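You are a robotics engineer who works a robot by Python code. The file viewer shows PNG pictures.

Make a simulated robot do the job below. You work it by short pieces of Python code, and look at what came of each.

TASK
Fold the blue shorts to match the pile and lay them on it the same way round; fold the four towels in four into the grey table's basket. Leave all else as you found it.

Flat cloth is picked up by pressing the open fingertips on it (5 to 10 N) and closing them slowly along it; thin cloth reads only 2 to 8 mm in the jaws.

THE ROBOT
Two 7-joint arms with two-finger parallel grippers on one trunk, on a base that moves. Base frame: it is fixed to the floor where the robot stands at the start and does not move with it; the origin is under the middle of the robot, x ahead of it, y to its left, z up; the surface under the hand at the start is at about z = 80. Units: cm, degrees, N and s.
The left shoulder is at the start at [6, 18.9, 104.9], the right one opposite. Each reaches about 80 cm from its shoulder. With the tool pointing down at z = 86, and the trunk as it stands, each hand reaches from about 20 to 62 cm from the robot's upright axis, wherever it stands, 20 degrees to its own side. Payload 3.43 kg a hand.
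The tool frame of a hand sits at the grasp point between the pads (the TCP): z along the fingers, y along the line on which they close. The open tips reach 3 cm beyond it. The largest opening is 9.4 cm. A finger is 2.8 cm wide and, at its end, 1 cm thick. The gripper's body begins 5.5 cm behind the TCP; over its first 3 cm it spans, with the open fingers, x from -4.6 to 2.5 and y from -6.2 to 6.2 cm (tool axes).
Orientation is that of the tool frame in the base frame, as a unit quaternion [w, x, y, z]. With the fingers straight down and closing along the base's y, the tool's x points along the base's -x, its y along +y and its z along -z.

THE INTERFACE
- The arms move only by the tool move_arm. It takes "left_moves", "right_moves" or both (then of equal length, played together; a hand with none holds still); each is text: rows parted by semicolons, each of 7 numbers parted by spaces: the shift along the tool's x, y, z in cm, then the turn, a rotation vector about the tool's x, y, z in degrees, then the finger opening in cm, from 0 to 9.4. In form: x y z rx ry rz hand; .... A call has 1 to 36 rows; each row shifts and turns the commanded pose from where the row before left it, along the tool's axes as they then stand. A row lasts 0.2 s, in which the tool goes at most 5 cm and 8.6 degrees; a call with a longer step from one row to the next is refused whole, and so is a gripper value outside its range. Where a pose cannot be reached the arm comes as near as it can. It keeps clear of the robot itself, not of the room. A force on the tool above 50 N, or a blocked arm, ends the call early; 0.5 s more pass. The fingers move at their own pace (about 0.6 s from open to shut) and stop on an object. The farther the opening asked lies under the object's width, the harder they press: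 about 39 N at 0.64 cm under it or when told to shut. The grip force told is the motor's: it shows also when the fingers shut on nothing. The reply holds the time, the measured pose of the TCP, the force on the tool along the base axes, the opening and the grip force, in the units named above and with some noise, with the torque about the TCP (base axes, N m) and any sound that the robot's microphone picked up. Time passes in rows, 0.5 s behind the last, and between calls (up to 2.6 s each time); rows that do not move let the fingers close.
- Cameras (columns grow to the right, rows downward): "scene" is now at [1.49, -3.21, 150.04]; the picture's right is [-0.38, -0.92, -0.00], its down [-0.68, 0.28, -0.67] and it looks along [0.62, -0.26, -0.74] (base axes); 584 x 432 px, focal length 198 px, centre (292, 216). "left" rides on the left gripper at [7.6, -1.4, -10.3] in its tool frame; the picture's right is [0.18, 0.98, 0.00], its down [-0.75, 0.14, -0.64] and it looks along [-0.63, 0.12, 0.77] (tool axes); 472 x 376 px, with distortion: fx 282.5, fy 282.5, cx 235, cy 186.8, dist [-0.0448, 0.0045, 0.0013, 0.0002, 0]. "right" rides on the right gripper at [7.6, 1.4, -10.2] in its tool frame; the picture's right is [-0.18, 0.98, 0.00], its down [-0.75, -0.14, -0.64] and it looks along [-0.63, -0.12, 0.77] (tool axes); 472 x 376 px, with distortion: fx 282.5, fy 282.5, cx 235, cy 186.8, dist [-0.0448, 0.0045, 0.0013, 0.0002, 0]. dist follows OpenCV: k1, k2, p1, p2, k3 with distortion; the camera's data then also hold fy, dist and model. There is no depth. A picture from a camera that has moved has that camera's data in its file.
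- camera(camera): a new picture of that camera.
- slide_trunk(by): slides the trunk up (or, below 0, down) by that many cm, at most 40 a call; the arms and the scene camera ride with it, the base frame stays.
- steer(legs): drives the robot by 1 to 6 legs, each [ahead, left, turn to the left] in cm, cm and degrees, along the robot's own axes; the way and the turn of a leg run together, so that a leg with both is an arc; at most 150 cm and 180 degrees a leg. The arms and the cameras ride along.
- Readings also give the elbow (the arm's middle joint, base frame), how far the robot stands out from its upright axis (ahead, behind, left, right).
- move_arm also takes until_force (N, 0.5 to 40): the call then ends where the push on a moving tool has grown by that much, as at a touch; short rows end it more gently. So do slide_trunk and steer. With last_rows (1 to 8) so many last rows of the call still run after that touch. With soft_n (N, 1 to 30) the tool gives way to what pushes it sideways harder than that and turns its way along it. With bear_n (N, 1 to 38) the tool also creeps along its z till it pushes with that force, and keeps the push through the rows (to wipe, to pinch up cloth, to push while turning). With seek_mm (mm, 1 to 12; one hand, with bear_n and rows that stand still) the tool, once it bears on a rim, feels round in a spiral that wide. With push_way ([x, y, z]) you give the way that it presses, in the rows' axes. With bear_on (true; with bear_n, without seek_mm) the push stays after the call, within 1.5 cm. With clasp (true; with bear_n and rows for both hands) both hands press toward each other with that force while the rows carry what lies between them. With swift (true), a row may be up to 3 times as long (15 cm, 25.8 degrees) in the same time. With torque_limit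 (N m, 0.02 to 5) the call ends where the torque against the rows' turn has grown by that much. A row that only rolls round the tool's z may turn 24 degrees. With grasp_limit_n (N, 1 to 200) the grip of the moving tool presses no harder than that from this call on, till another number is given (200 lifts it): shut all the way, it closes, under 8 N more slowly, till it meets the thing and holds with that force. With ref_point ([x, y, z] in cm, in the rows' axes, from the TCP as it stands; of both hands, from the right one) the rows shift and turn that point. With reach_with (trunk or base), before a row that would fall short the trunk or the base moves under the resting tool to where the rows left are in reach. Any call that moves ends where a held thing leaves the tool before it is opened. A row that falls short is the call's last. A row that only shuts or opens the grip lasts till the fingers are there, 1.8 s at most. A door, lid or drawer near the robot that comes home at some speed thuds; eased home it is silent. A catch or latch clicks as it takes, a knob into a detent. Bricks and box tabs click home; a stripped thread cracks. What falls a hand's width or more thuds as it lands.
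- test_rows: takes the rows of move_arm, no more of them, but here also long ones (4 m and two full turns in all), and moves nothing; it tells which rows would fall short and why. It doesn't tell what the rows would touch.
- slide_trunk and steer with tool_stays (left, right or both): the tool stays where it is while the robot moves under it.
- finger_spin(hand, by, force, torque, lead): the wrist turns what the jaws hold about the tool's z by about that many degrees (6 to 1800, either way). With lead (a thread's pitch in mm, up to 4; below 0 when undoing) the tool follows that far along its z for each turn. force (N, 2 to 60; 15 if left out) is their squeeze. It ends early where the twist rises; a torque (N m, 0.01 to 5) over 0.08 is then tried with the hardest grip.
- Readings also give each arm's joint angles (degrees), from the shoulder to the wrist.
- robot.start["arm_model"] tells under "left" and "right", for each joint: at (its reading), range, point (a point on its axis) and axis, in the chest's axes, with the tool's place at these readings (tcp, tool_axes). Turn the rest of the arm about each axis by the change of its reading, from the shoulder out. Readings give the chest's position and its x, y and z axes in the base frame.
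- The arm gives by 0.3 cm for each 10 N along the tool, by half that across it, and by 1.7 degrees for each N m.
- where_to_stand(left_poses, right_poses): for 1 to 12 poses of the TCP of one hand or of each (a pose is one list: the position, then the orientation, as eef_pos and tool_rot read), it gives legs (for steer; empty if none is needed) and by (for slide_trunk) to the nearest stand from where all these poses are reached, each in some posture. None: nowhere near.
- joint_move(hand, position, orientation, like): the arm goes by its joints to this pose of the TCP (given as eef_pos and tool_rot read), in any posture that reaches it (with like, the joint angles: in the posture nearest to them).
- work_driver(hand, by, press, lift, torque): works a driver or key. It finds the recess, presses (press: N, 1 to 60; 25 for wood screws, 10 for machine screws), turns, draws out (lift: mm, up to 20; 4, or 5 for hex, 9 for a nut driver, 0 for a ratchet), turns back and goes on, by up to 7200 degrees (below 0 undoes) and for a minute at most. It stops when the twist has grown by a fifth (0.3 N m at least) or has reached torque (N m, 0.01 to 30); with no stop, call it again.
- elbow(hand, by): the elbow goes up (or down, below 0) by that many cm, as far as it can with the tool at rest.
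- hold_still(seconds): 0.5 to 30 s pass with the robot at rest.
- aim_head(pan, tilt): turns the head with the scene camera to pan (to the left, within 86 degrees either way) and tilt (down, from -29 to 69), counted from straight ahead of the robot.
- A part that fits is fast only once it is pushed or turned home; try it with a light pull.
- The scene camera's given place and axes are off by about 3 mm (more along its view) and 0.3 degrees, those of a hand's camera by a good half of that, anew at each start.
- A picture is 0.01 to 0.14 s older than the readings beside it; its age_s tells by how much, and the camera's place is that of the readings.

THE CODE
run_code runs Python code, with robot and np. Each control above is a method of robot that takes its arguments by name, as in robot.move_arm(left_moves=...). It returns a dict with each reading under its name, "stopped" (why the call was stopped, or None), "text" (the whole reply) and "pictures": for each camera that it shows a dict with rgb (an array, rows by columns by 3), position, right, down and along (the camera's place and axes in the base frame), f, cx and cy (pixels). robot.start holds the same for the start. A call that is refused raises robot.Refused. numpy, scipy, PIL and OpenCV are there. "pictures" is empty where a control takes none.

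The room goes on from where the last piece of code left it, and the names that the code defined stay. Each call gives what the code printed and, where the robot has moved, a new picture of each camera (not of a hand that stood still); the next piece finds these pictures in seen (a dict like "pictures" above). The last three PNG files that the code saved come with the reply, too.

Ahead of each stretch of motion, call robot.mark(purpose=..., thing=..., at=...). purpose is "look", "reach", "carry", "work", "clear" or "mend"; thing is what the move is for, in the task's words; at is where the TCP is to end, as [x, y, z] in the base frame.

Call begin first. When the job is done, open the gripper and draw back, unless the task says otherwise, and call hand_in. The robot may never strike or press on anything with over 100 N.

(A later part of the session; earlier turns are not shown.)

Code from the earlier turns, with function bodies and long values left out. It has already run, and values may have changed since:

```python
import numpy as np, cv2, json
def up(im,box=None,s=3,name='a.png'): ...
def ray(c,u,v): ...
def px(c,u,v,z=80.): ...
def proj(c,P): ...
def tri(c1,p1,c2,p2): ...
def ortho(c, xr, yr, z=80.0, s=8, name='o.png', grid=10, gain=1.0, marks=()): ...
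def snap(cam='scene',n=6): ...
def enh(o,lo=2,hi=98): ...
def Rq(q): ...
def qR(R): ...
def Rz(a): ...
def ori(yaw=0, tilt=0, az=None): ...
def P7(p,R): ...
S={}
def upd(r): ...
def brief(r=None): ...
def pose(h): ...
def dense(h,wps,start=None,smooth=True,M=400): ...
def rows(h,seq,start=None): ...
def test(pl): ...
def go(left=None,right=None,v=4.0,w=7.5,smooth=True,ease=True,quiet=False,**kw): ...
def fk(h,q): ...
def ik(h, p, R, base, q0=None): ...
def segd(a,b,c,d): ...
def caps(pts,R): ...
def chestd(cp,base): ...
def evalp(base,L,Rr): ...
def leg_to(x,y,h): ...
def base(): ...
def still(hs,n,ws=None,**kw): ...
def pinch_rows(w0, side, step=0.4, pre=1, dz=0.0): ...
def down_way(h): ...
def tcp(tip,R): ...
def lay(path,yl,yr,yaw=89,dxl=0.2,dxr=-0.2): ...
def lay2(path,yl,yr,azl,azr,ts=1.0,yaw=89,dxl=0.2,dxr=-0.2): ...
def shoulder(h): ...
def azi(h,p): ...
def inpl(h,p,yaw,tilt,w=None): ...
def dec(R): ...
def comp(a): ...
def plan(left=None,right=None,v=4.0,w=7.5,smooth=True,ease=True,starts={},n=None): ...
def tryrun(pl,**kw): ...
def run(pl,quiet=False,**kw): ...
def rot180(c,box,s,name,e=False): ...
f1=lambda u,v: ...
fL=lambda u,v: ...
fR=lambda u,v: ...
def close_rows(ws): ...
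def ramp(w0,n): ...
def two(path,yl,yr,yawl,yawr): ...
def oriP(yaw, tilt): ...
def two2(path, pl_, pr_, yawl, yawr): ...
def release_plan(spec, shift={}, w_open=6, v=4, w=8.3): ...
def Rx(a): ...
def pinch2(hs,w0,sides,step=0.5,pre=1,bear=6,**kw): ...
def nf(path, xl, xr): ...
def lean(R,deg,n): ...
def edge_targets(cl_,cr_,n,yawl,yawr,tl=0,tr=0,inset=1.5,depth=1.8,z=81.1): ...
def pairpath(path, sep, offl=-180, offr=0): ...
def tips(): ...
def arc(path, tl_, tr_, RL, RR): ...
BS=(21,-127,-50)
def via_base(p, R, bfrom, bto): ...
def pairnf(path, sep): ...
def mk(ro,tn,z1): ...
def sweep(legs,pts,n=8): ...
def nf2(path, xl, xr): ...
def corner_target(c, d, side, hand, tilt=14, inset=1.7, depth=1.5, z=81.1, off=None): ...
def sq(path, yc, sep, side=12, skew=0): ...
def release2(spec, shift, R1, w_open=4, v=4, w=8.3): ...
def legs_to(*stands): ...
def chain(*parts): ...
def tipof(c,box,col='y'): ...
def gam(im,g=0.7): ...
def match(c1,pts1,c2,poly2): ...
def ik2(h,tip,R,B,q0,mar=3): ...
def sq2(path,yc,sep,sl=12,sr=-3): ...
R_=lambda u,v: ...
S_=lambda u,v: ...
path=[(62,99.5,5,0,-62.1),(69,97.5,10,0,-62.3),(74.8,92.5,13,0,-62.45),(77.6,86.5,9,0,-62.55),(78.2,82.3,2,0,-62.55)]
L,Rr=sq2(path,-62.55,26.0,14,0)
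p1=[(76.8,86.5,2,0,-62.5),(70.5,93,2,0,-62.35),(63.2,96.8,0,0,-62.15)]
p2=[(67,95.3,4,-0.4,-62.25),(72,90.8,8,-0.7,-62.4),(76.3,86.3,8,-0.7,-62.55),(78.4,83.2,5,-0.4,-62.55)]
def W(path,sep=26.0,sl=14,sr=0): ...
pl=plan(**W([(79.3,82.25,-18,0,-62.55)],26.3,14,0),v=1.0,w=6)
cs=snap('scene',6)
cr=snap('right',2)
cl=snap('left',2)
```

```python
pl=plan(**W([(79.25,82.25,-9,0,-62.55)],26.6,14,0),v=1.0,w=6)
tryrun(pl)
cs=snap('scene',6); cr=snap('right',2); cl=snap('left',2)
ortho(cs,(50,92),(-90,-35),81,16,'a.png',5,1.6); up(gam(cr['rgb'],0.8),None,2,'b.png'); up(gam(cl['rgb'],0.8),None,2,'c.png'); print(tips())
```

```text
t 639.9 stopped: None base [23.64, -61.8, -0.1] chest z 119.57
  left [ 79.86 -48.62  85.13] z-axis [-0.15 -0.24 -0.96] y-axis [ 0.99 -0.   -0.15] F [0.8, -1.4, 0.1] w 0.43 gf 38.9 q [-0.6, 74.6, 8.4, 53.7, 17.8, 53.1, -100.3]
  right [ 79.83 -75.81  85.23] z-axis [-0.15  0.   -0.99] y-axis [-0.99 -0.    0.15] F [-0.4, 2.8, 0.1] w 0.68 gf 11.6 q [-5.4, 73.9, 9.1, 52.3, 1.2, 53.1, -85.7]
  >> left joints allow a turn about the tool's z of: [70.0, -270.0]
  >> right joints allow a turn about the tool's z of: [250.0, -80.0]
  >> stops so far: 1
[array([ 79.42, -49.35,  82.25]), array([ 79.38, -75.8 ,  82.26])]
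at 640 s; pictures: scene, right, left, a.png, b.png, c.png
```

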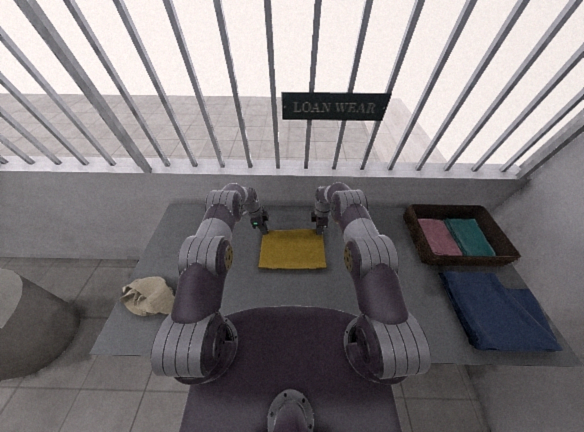

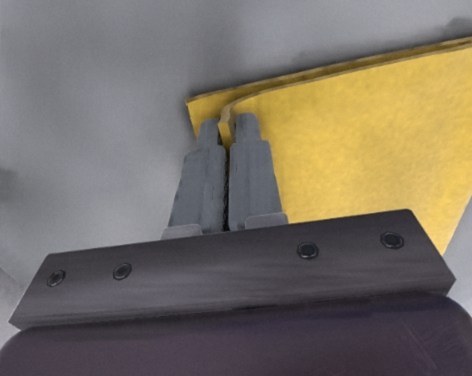

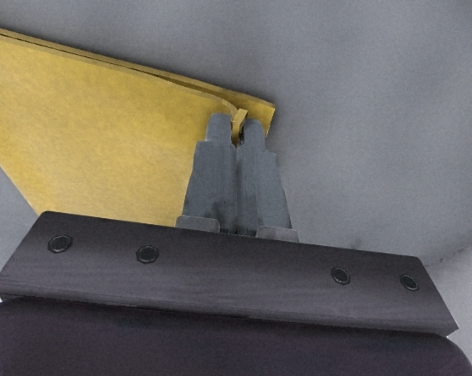

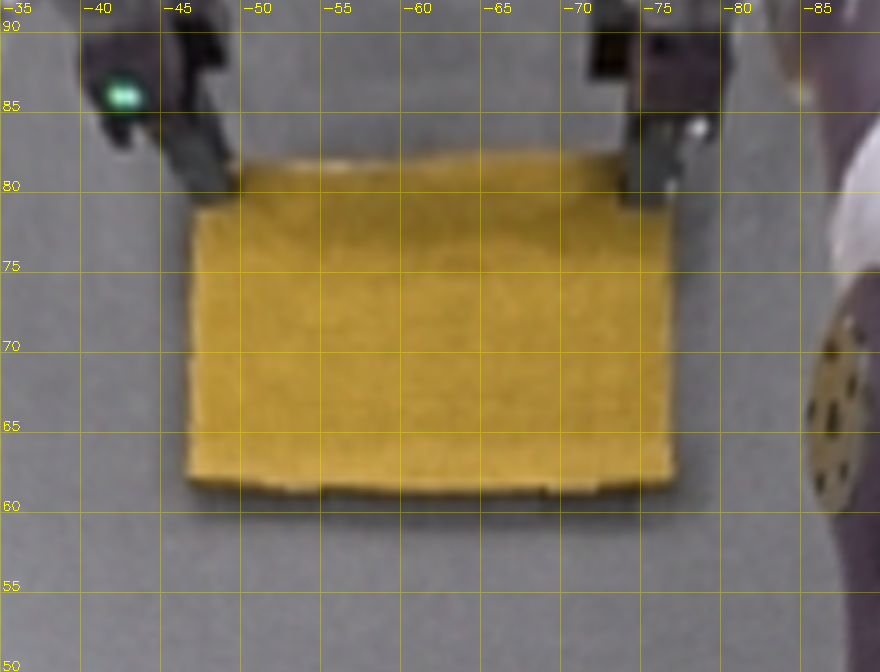

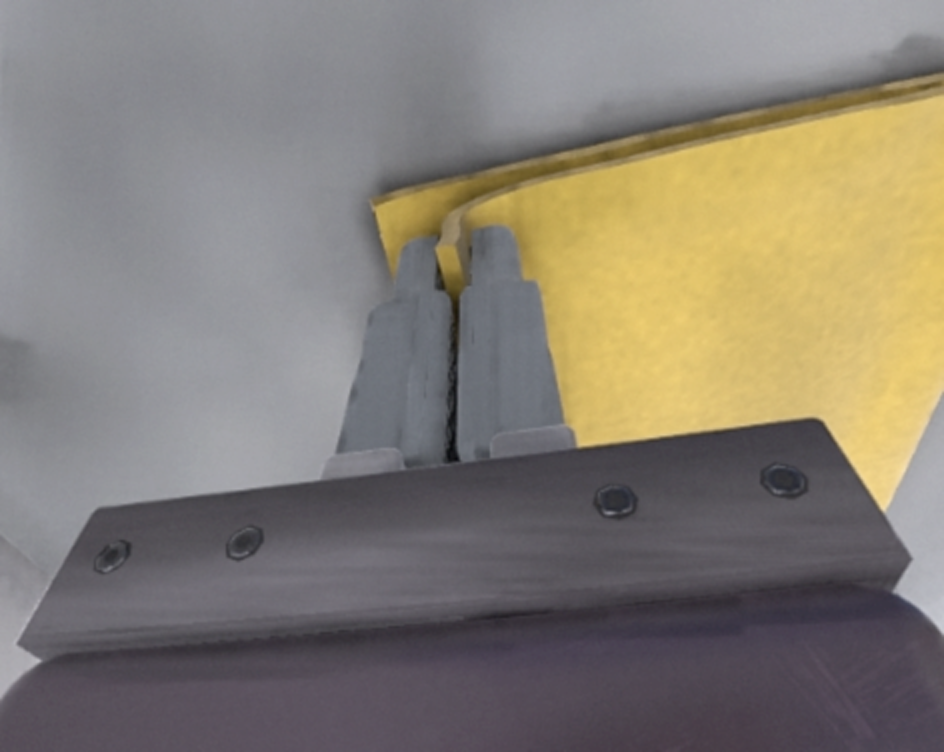

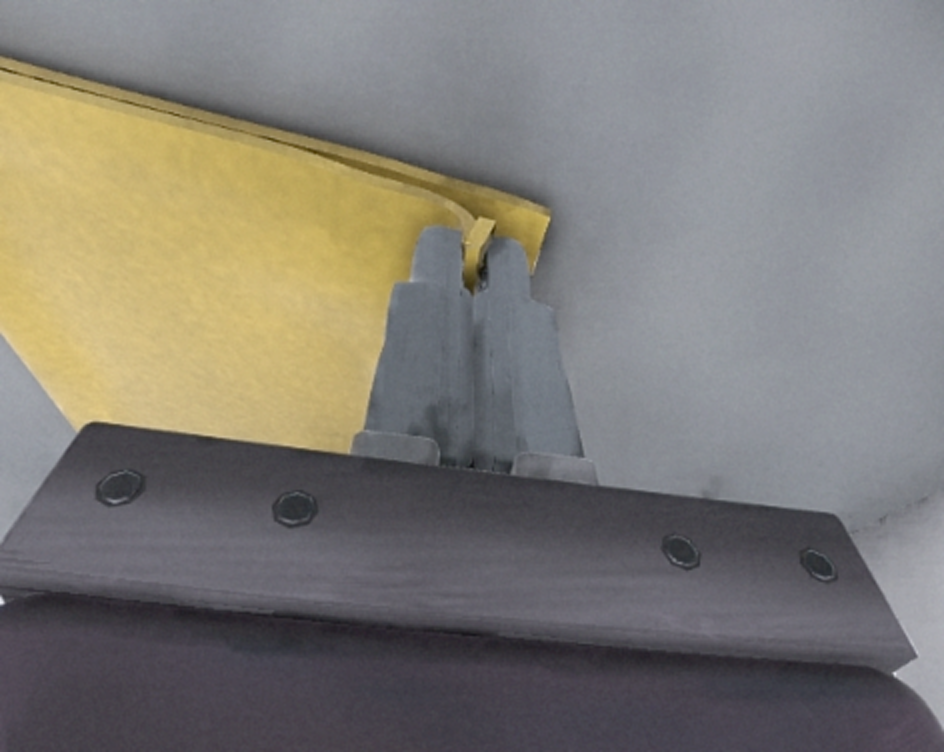

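```python
L,Rr=sq2([(80.5,82.6,-2)],-62.55,26.6,14,0)
A1=ori(-100,12,-75); A2=ori(-135,8,-40); B1=ori(82,5,30); B2=ori(48,4,20)
spec={'left':[(tcp([80.6,-49.6,86.5],A1),A1,4.5),(tcp([80,-53.5,91],A2),A2,7)],'right':[(tcp([80.2,-75.8,86.5],B1),B1,4.5),(tcp([73,-74,91],B2),B2,7)]}
pl=release2(spec,{'left':[1.2,0,0.4],'right':[1.2,0,0.4]},{'left':L[0][1],'right':Rr[0][1]},w_open=3.6,v=3.5)
robot.mark(purpose='clear',thing='yellow towel (let go of first fold)',at=[float(x) for x in pl['right'][-1][0]])
tryrun(pl)
cs=snap('scene',6); cr=snap('right',2); cl=snap('left',2)
ortho(cs,(50,92),(-90,-35),81,16,'a.png',5,1.6); ortho(cr,(55,90),(-85,-40),81.1,20,'b.png',5,1.0); ortho(cl,(55,90),(-85,-40),81.1,20,'c.png',5,1.0); print(tips())
```

```text
t 642.6 stopped: None base [23.64, -61.8, -0.1] chest z 119.57
  left [ 79.67 -53.2   94.01] z-axis [ 0.1  -0.09 -0.99] y-axis [ 0.7  -0.7   0.13] F [0.5, 0.3, -0.3] w 7.04 gf 0.2 q [-9.9, 49.3, 17.6, 73.2, 7.2, 33.2, -130.3]
  right [ 72.8  -74.04  93.99] z-axis [ 0.07  0.02 -1.  ] y-axis [-0.74  0.67 -0.04] F [0.0, 0.5, 0.2] w 7.07 gf 0.1 q [-8.9, 38.1, 24.1, 88.4, 1.1, 25.4, -39.9]
  >> left joints allow a turn about the tool's z of: [40.0, -300.0]
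  >> right joints allow a turn about the tool's z of: [210.0, -130.0]
  >> stops so far: 1
[array([ 79.98, -53.46,  91.04]), array([ 73.  , -73.98,  91.  ])]
at 643 s; pictures: scene, right, left, a.png, b.png, c.png
```

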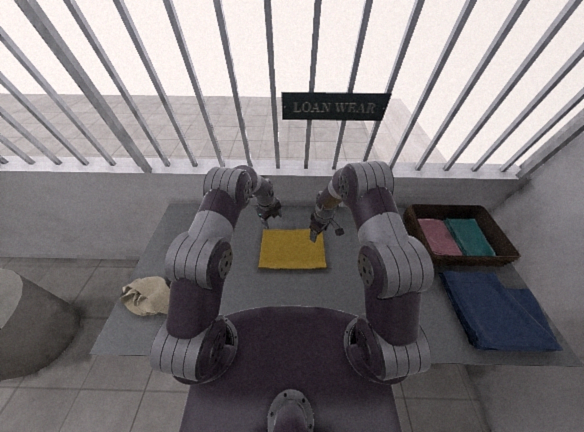

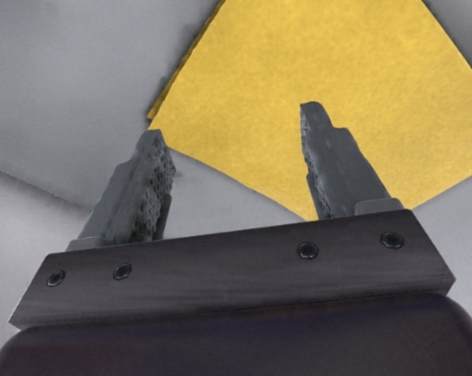

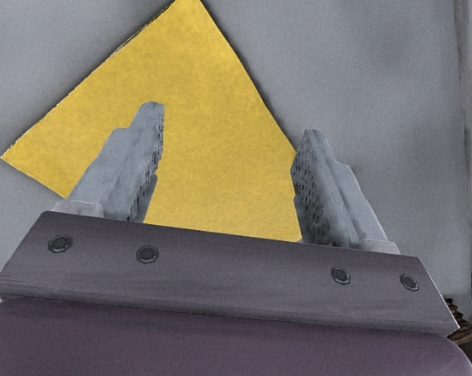

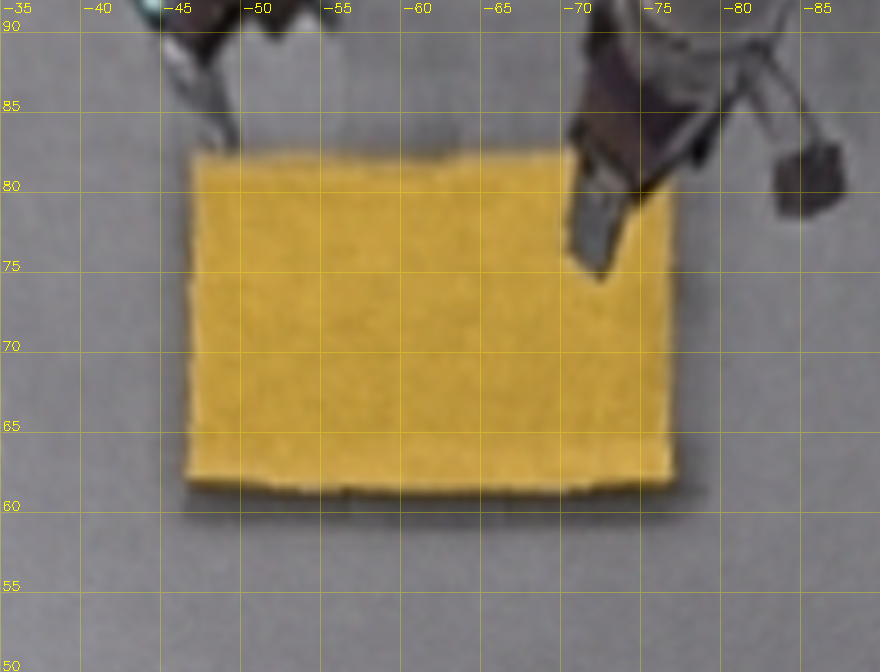

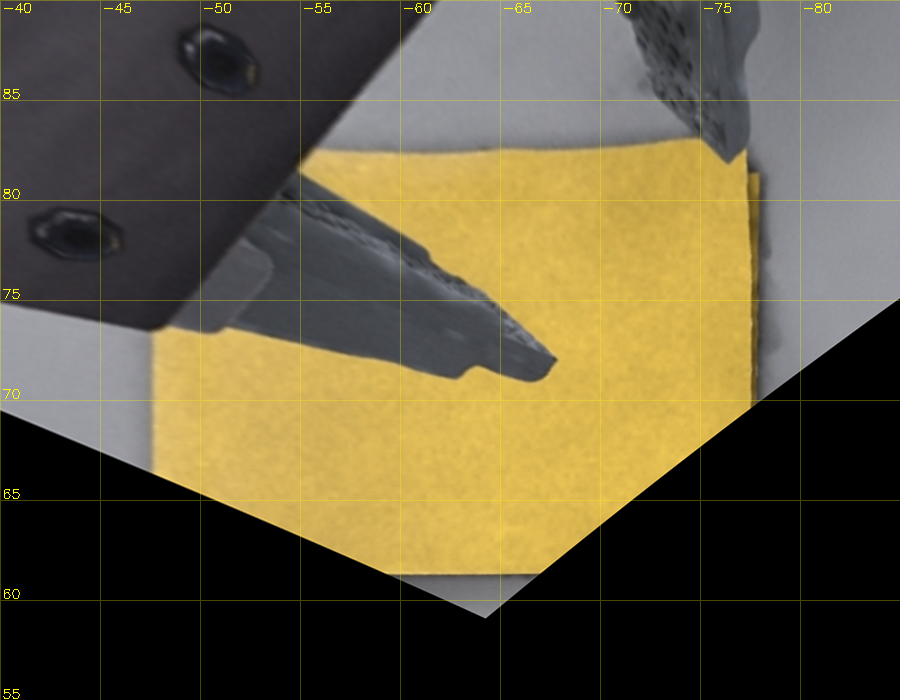

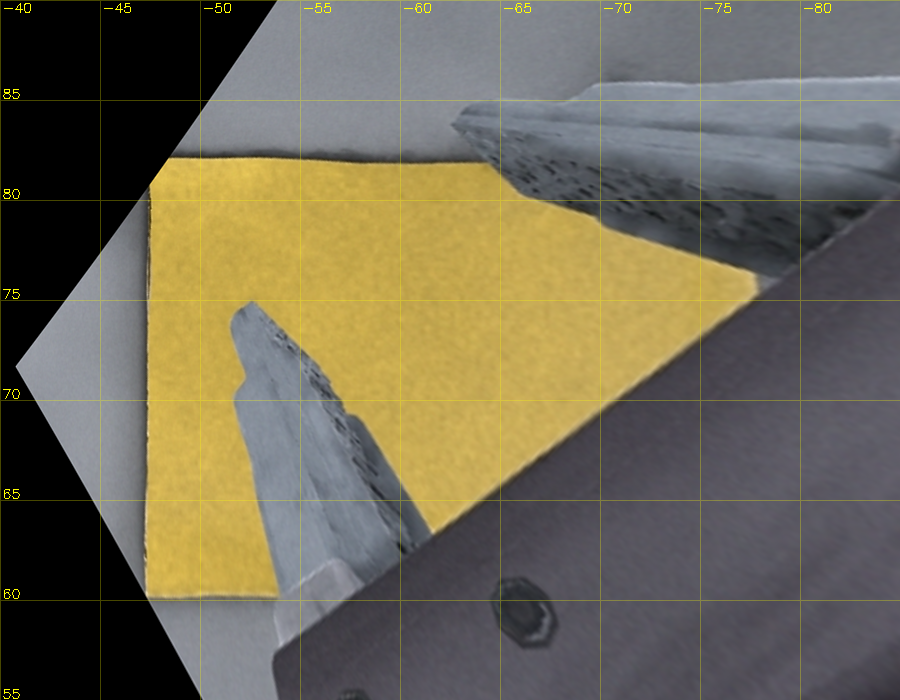

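```python
yp=-63.3; RLp=ori(-180,3); RRp=ori(0,15); A3=ori(-168,2,-150); B3=ori(15,2,0)
Lw=[(tcp([79.8,-60.5,89.5],A3),A3,8),(tcp([79.3,yp,85.5],RLp),RLp,8),(tcp([79.3,yp,81.9],RLp),RLp,8)]
Rw=[(tcp([64.8,-68.5,89.5],B3),B3,8),(tcp([64.3,yp-0.3,85.5],ori(2,13,0)),ori(2,13,0),8),(tcp([64.5,yp,82.0],RRp),RRp,8)]
pl=plan(left=Lw,right=Rw,v=3.2,w=7.5)
print(len(pl['left']),test(pl))
for h in pl:
    q=np.array(S[h+'_joint angles'])
    for p,R,w in pl[h][1::2]+pl[h][-1:]:
        q,e,_=ik(h,p,R,base(),q); print(h,np.round(q),round(e,2))
print([evalp(base(),a[:2],c[:2])[2] for a,c in zip(pl['left'],pl['right'])])
```

```text
10 every row is in reach
left [ -13.   53.   15.   69.    4.   39. -135.] 0.0
left [ -16.   59.   12.   63.    3.   46. -143.] 0.0
left [ -19.   65.    9.   56.    2.   52. -152.] 0.0
left [ -22.   72.    8.   51.    1.   53. -159.] 0.0
left [ -22.   79.    7.   46.    1.   52. -159.] 0.0
left [ -22.   79.    7.   46.    1.   52. -159.] 0.0
right [-11.  35.  26.  93.   1.  23. -28.] 0.0
right [-15.  32.  29.  98.  -1.  19. -10.] 0.0
right [-21.  32.  31.  99.  -3.  16.  12.] 0.0
right [-30.  17.  66.  76. -29.  12.  55.] 0.0
right [-32.  18.  83.  57. -40.  12.  70.] 0.0
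right [-32.  18.  83.  57. -40.  12.  70.] 0.0
[np.float64(11.8), np.float64(10.3), np.float64(8.7), np.float64(7.0), np.float64(5.2), np.float64(3.5), np.float64(2.0), np.float64(1.4), np.float64(1.8), np.float64(1.9)]
at 643 s; pictures: scene
```

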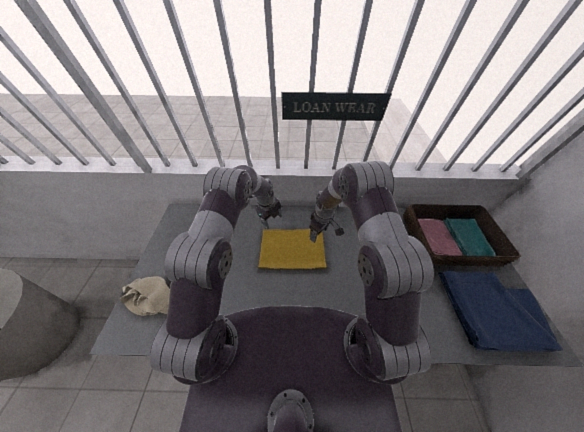

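```python
robot.mark(purpose='reach',thing='yellow towel (middle line)',at=[float(x) for x in pl['right'][-1][0]])
run(pl); print(tips())
cr=snap('right',2); cl=snap('left',2)
ortho(cr,(55,90),(-85,-40),81.1,20,'b.png',5,1.0); ortho(cl,(55,90),(-85,-40),81.1,20,'c.png',5,1.0)
```

```text
t 645.1 stopped: None base [23.64, -61.8, -0.1] chest z 119.58
  left [ 79.46 -63.3   84.88] z-axis [-0.05  0.   -1.  ] y-axis [ 0. -1. -0.] F [1.0, 0.4, 0.4] w 8.03 gf 0.1 q [-21.8, 78.2, 7.4, 45.3, 1.3, 51.9, -158.8]
  right [ 63.63 -63.37  84.96] z-axis [ 0.26  0.   -0.97] y-axis [-0.01  1.    0.  ] F [0.1, 0.7, 0.0] w 7.97 gf 0.1 q [-31.7, 20.2, 76.4, 63.9, -49.5, 10.1, 79.4]
  >> left joints allow a turn about the tool's z of: [10.0, -330.0]
  >> right joints allow a turn about the tool's z of: [120.0, -300.0]
  >> stops so far: 1
[array([ 79.3 , -63.29,  81.88]), array([ 64.4 , -63.36,  82.06])]
at 645 s; pictures: scene, right, left, b.png, c.png
```

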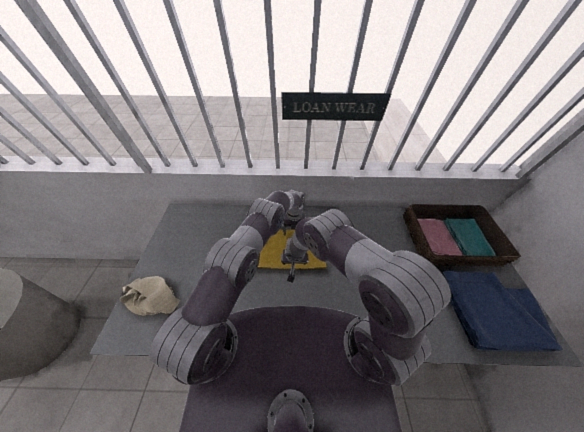

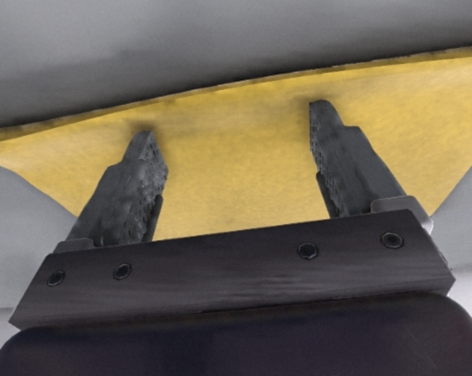

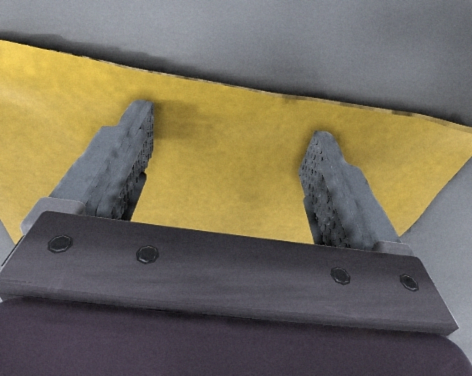

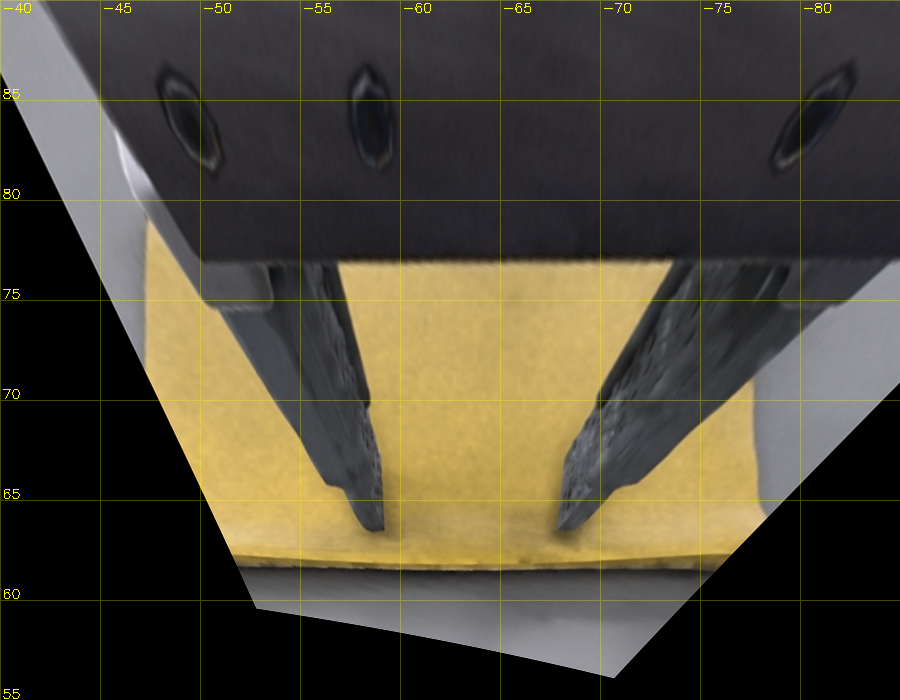

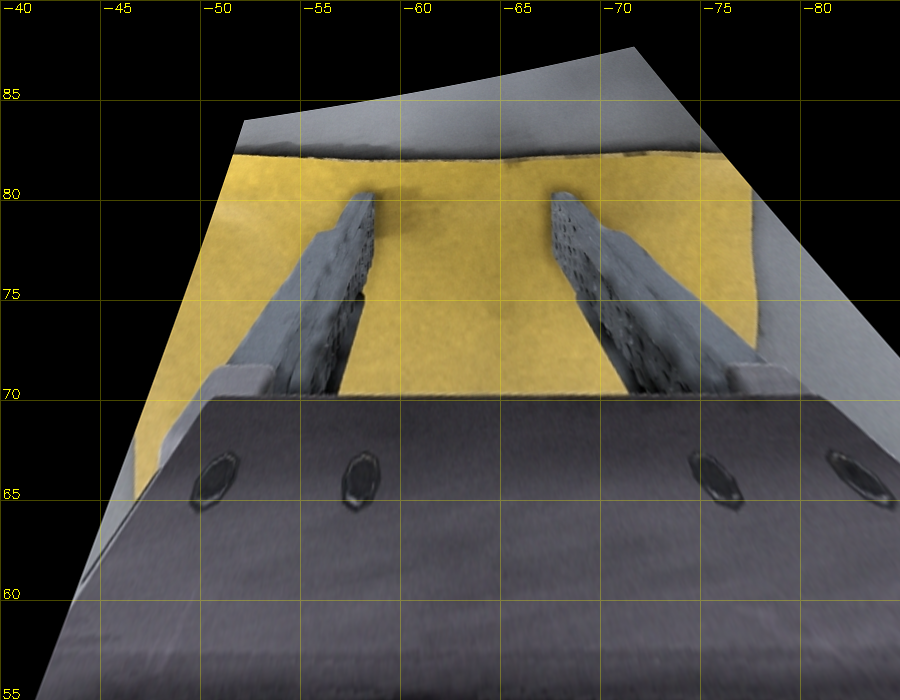

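```python
robot.mark(purpose='work',thing='yellow towel (pinch middle line)',at=[63.6,-63.3,84.0])
pinch2(['left','right'],8,[0,0],pre=6,bear=7); print(tips())
cr=snap('right',2); cl=snap('left',2)
up(cr['rgb'],None,2,'b.png'); up(cl['rgb'],None,2,'c.png')
```

```text
t 652.8 stopped: None base [23.64, -61.8, -0.1] chest z 119.58
  left [ 79.46 -63.27  84.14] z-axis [-0.05 -0.   -1.  ] y-axis [ 0. -1.  0.] F [-1.2, 1.9, 7.2] w 1.02 gf 37.9 q [-21.7, 79.7, 7.2, 44.1, 1.5, 51.6, -159.0]
  right [ 63.98 -63.27  84.17] z-axis [ 0.26  0.   -0.97] y-axis [-0.  1.  0.] F [1.3, 1.1, 6.4] w 0.99 gf 38.4 q [-31.4, 22.5, 76.4, 61.4, -49.4, 10.0, 79.3]
  >> left joints allow a turn about the tool's z of: [10.0, -330.0]
  >> right joints allow a turn about the tool's z of: [110.0, -280.0]
  >> stops so far: 1
[array([ 79.3 , -63.28,  81.14]), array([ 64.76, -63.26,  81.27])]
at 653 s; pictures: scene, right, left, b.png, c.png
```

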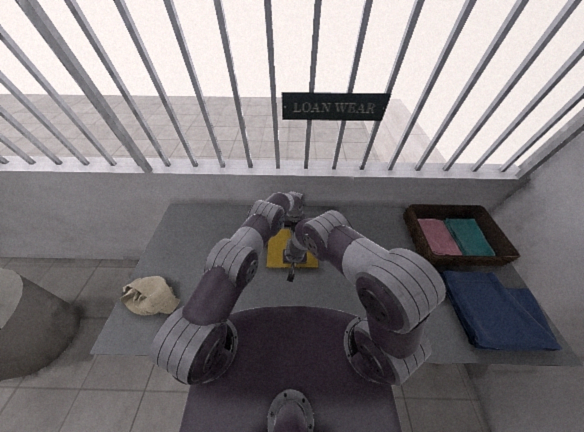

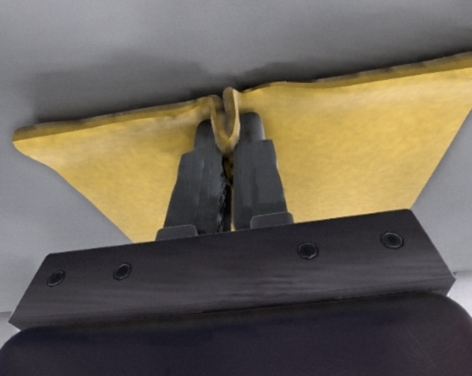

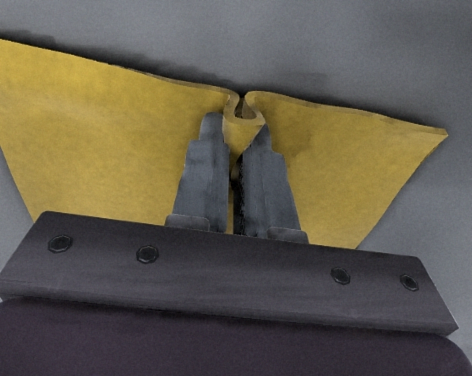

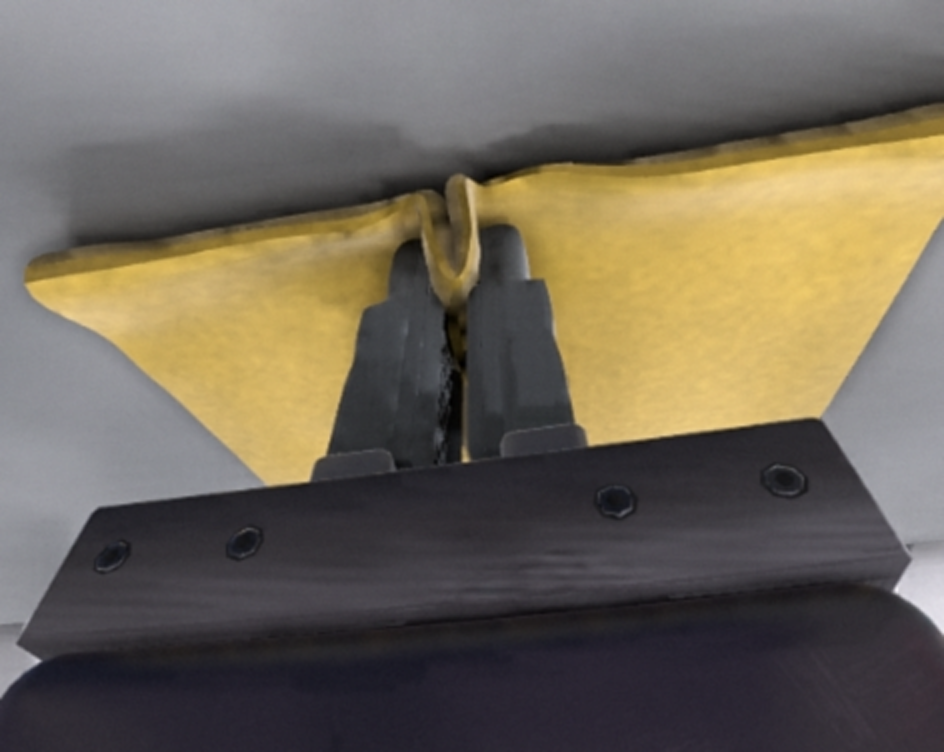

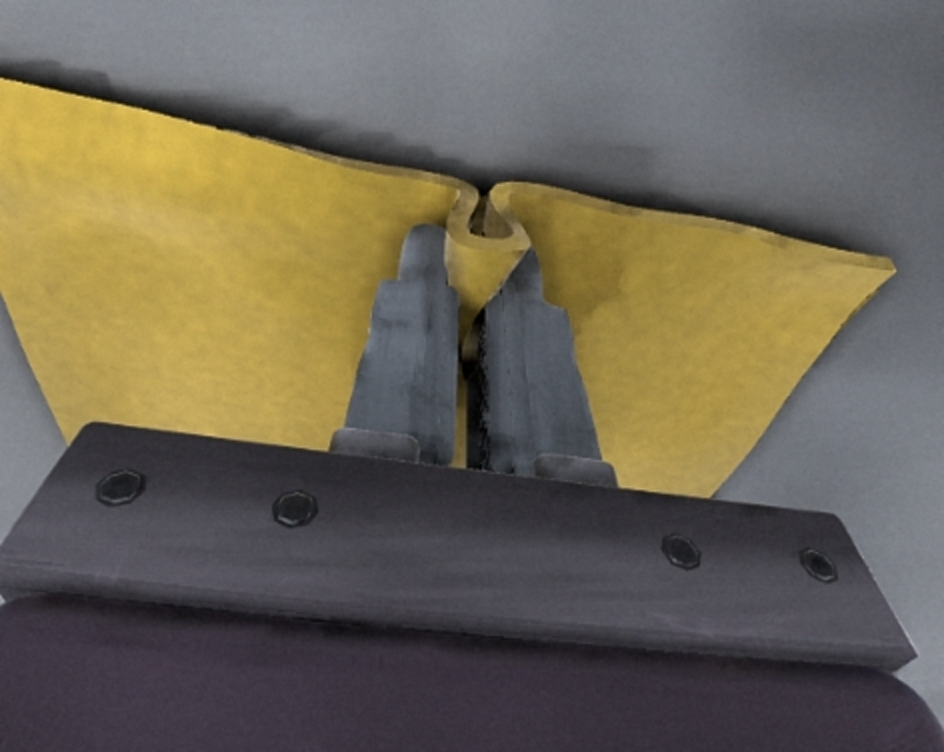

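```python
b=base(); sep=14.7
Ls,Rs=nf2([(-150,105,6,20,0,0,0)],84.2,84.2-sep)
pl_,Rl_=via_base(*Ls[0],BS,b); pr_,Rr_=via_base(*Rs[0],BS,b); print(pl_,dec(Rl_),pr_,dec(Rr_))
L,Rr=pairnf([(72,-63.3,87,0,0,16),(72,-62.5,97,2,5,19),(73.5,-53,104,20,7,21),(75.8,-41,105,39,7,21)],sep)
L.append((pl_,Rl_)); Rr.append((pr_,Rr_))
pl=plan(left=[(p,R,0) for p,R in L],right=[(p,R,0) for p,R in Rr],v=3.2,w=6)
print(len(pl['left']),test(pl))
for h in pl:
    q=np.array(S[h+'_joint angles'])
    for p,R,w in pl[h][1::2]+pl[h][-1:]:
        q,e,_=ik(h,p,R,base(),q); print(h,np.round(q),round(e,2))
B_=[*BS,b[3]]
for row in [(-150,105,6,20,0,0,0),(-146.5,94.4,6,20,0,0,0),(-137,91.8,6,18,0,0,0),(-128.6,85.8,6,16,0,0,0)]:
    l,r=nf2([row],84.2,84.2-sep); print(row,evalp(B_,l[0],r[0]),np.round(ik('left',*l[0],B_)[0]),np.round(ik('right',*r[0],B_)[0]))
```

```text
[ 82.2  -28.58 107.98] [-130.18    3.87    4.58] [ 72.26 -40.36 107.82] [49.82 12.9  15.28]
18 left hand would fall short: row 17, 18 (row 17: joint 6 at its end (1 is at the shoulder); short by 0.6 cm and 1.0 degrees; the last pose is in reach with the trunk moved by 5.0 cm; with reach_with the robot looks for a place from which the rows are in reach)
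left [ -22.   70.   10.   52.    0.   49. -158.] 0.0
left [ -23.   58.   12.   61.   -2.   47. -156.] 0.0
left [ -22.   49.   12.   67.   -3.   48. -153.] 0.0
left [ -17.   42.   12.   72.   -4.   49. -150.] 0.0
left [ -11.   39.   12.   74.   -5.   50. -147.] 0.0
left [  -4.   38.   11.   75.   -5.   50. -145.] 0.0
left [   3.   39.   11.   73.   -5.   52. -144.] 0.0
left [   9.   43.    8.   69.   -5.   55. -143.] 0.0
left [  14.   55.  -12.   76.   -4.   55. -142.] 0.64
left [  14.   55.  -12.   76.   -4.   55. -142.] 0.64
right [-31.  15.  72.  72. -46.  11.  76.] 0.0
right [-32.   7.  65.  83. -41.  14.  71.] 0.0
right [-33.   1.  56.  92. -33.  17.  61.] 0.0
right [-35.   2.  48.  94. -23.  21.  46.] 0.0
right [-37.   5.  43.  91. -17.  23.  33.] 0.0
right [-39.  11.  39.  85. -10.  25.  20.] 0.0
right [-41.  19.  34.  76.  -4.  29.   8.] 0.0
right [-42.  29.  29.  65.   1.  36.  -2.] 0.0
right [-43.  40.  23.  55.   4.  43.  -9.] 0.0
right [-43.  40.  23.  55.   4.  43.  -9.] 0.0
(-150, 105, 6, 20, 0, 0, 0) (np.float64(0.6), np.float64(0.0), np.float64(2.7), np.float64(23.9)) [  14.   55.  -12.   76.   -4.   55. -142.] [-43.  43.  14.  62.   4.  42. -10.]
(-146.5, 94.4, 6, 20, 0, 0, 0) (np.float64(0.0), np.float64(0.0), np.float64(4.4), np.float64(18.3)) [  17.   49.   16.   66.   -5.   43. -144.] [-47.  51.  19.  61.   3.  29.  -5.]
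(-137, 91.8, 6, 18, 0, 0, 0) (np.float64(0.0), np.float64(0.0), np.float64(3.9), np.float64(13.1)) [  27.   43.   23.   77.   -5.   32. -154.] [-57.  58.  16.  58.  -4.  31.  10.]
(-128.6, 85.8, 6, 16, 0, 0, 0) (np.float64(0.0), np.float64(0.0), np.float64(0.6), np.float64(5.7)) [  38.   47.   27.   78.   -4.   22. -164.] [-66.  74.  10.  45.  -7.  36.  21.]
at 653 s; pictures: scene
```

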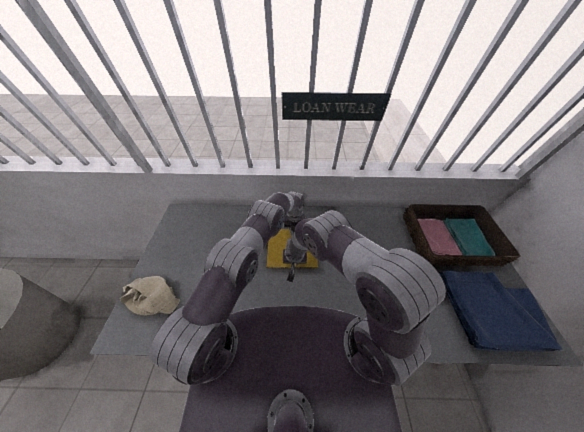

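```python
Ls,Rs=nf2([(-149.5,105,9.5,21,0,0,0)],84.2,84.2-sep)
pl_,Rl_=via_base(*Ls[0],BS,b); pr_,Rr_=via_base(*Rs[0],BS,b)
L,Rr=pairnf([(72,-63.3,87,0,0,16),(72,-62.5,97,2,5,19),(73.5,-53,104,20,7,21),(75.8,-41,105,39,9,21)],sep)
L.append((pl_,Rl_)); Rr.append((pr_,Rr_))
pl=plan(left=[(p,R,0) for p,R in L],right=[(p,R,0) for p,R in Rr],v=3.2,w=6)
robot.mark(purpose='carry',thing='yellow towel (second fold, lift)',at=[float(x) for x in pr_])
tryrun(pl); print(tips())
cs=snap('scene',4); cr=snap('right',2); cl=snap('left',2)
up(gam(cs['rgb'],0.8),(130,130,330,300),5,'a.png'); up(cr['rgb'],None,2,'b.png'); up(cl['rgb'],None,2,'c.png')
```

```text
t 657.5 stopped: None base [23.64, -61.8, -0.1] chest z 119.56
  left [ 81.72 -28.39 107.59] z-axis [ 0.1   0.12 -0.99] y-axis [ 0.76 -0.65 -0.  ] F [-0.9, -2.4, 0.0] w 0.96 gf 35.8 q [13.7, 42.2, 10.6, 66.3, -6.9, 53.4, -140.4]
  right [ 71.9  -40.05 107.38] z-axis [ 0.23  0.27 -0.93] y-axis [-0.76  0.65  0.01] F [2.0, 2.8, 0.0] w 0.96 gf 37.0 q [-43.5, 39.4, 20.7, 59.0, 3.7, 40.2, -8.4]
  >> left joints allow a turn about the tool's z of: [30.0, -310.0]
  >> right joints allow a turn about the tool's z of: [180.0, -160.0]
  >> stops so far: 1
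[array([ 82.03, -28.02, 104.63]), array([ 72.58, -39.23, 104.58])]
at 658 s; pictures: scene, right, left, a.png, b.png, c.png
```

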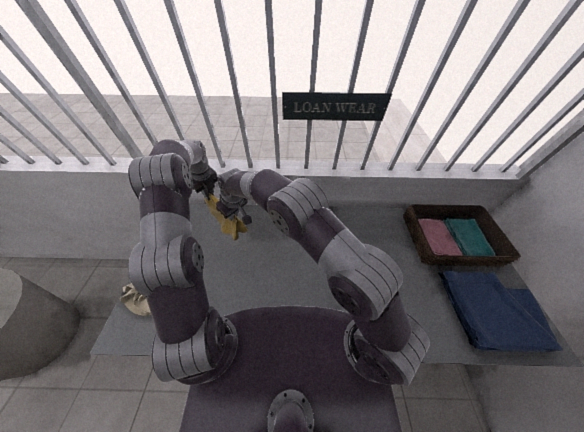

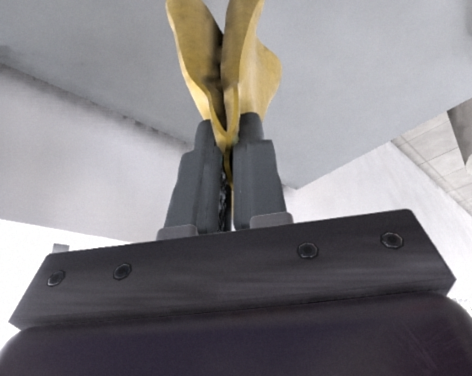

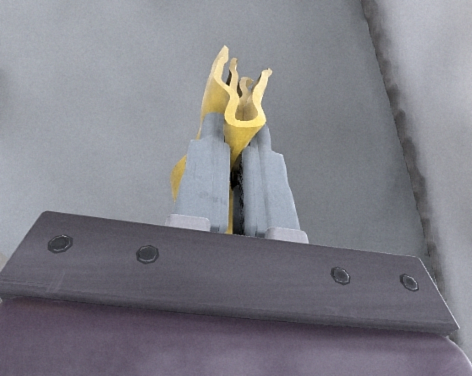

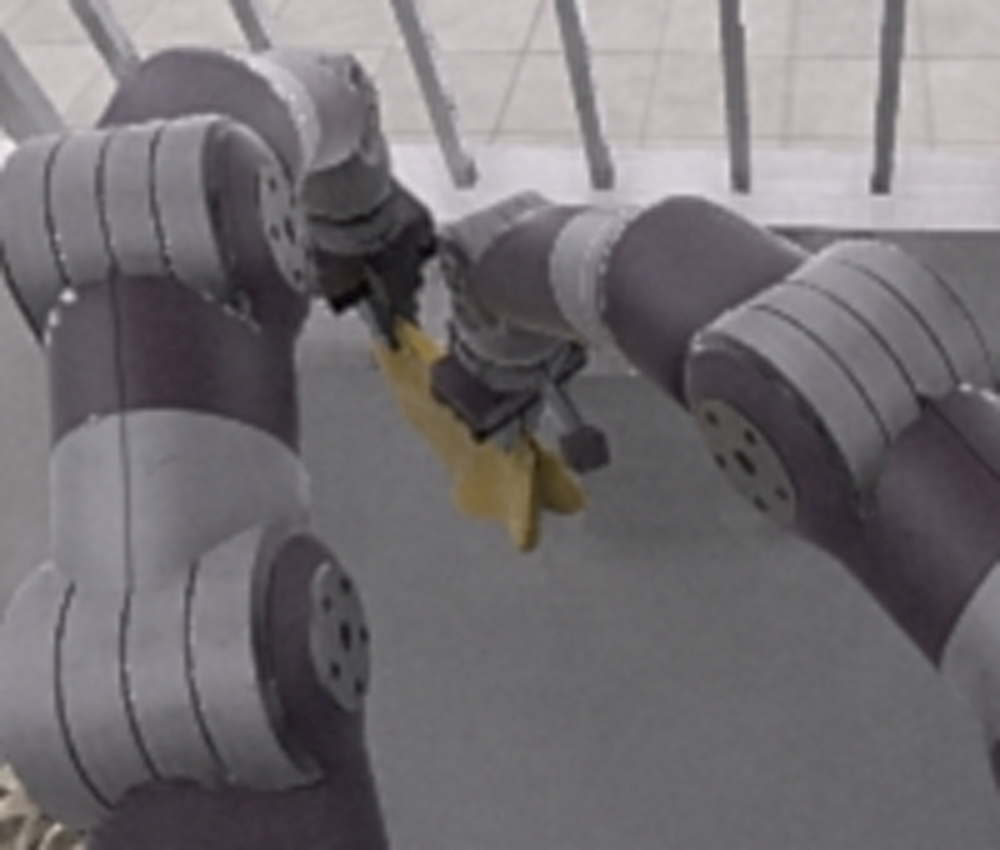

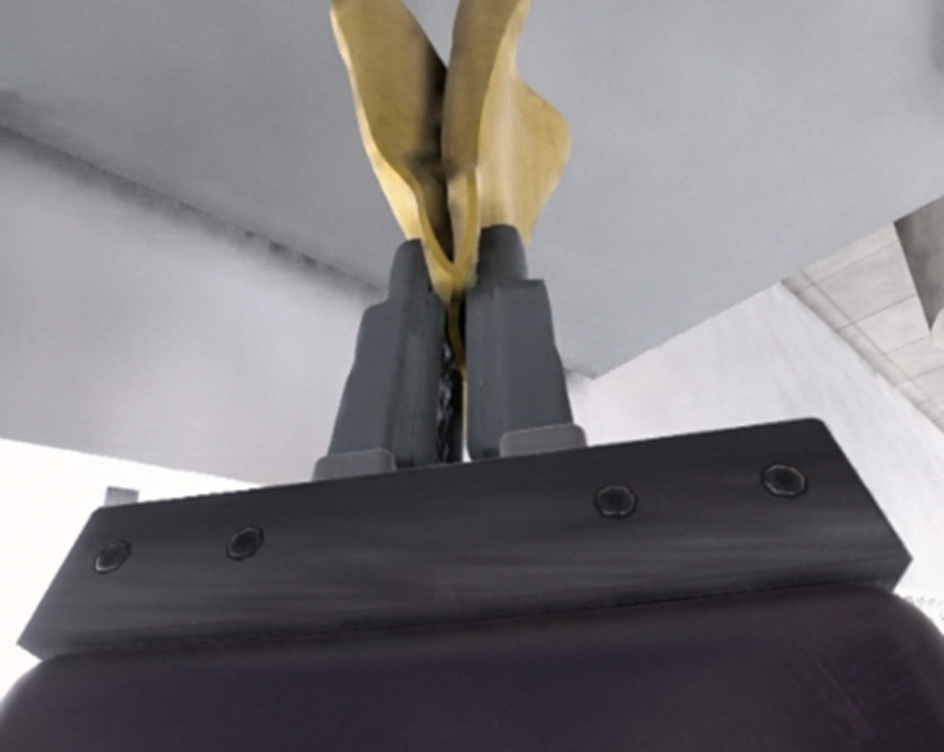

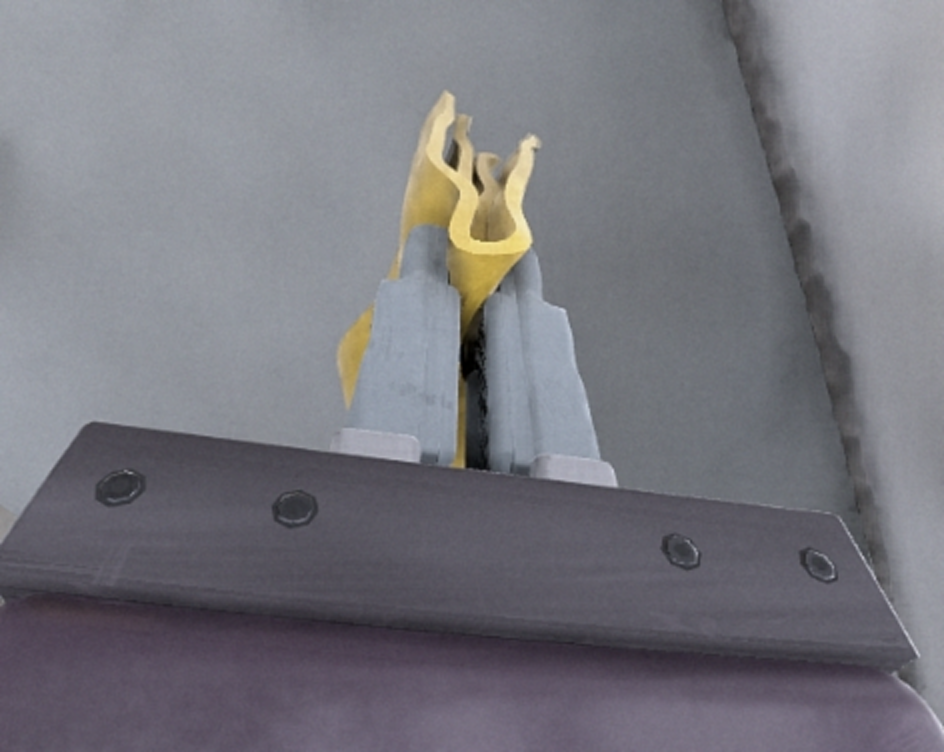

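```python
lg=legs_to((20.5,-95,-25),BS); print(lg)
robot.mark(purpose='carry',thing='yellow towel (to the basket)',at=[68.4,-149.5,107.5])
upd(robot.steer(legs=[[float(x) for x in l] for l in lg])); brief(); print(tips())
cs=snap('scene',6); cr=snap('right',2); cl=snap('left',2)
ortho(cs,(55,98),(-165,-115),83,14,'a.png',5,1.6); up(cr['rgb'],None,2,'b.png'); up(cl['rgb'],None,2,'c.png')
```

```text
[[4.18, -33.35, -24.9], [20.04, -25.28, -25.0]]
t 662.4 stopped: None base [21.79, -127.01, -50.0] chest z 119.57
  left [  84.61 -149.45  107.58] z-axis [ 0.16  0.   -0.99] y-axis [ 0. -1. -0.] F [-1.1, -0.9, 0.1] w 0.99 gf 36.5 q [13.7, 42.2, 10.6, 66.3, -7.1, 53.5, -139.8]
  right [  69.36 -149.54  107.39] z-axis [ 0.35  0.01 -0.94] y-axis [-0.01  1.    0.  ] F [2.1, 0.6, 0.0] w 0.96 gf 37.0 q [-43.4, 39.6, 20.5, 58.8, 3.8, 40.5, -9.3]
  >> stops so far: 1
[array([  85.09, -149.44,  104.62]), array([  70.42, -149.52,  104.58])]
at 663 s; pictures: scene, right, left, a.png, b.png, c.png
```

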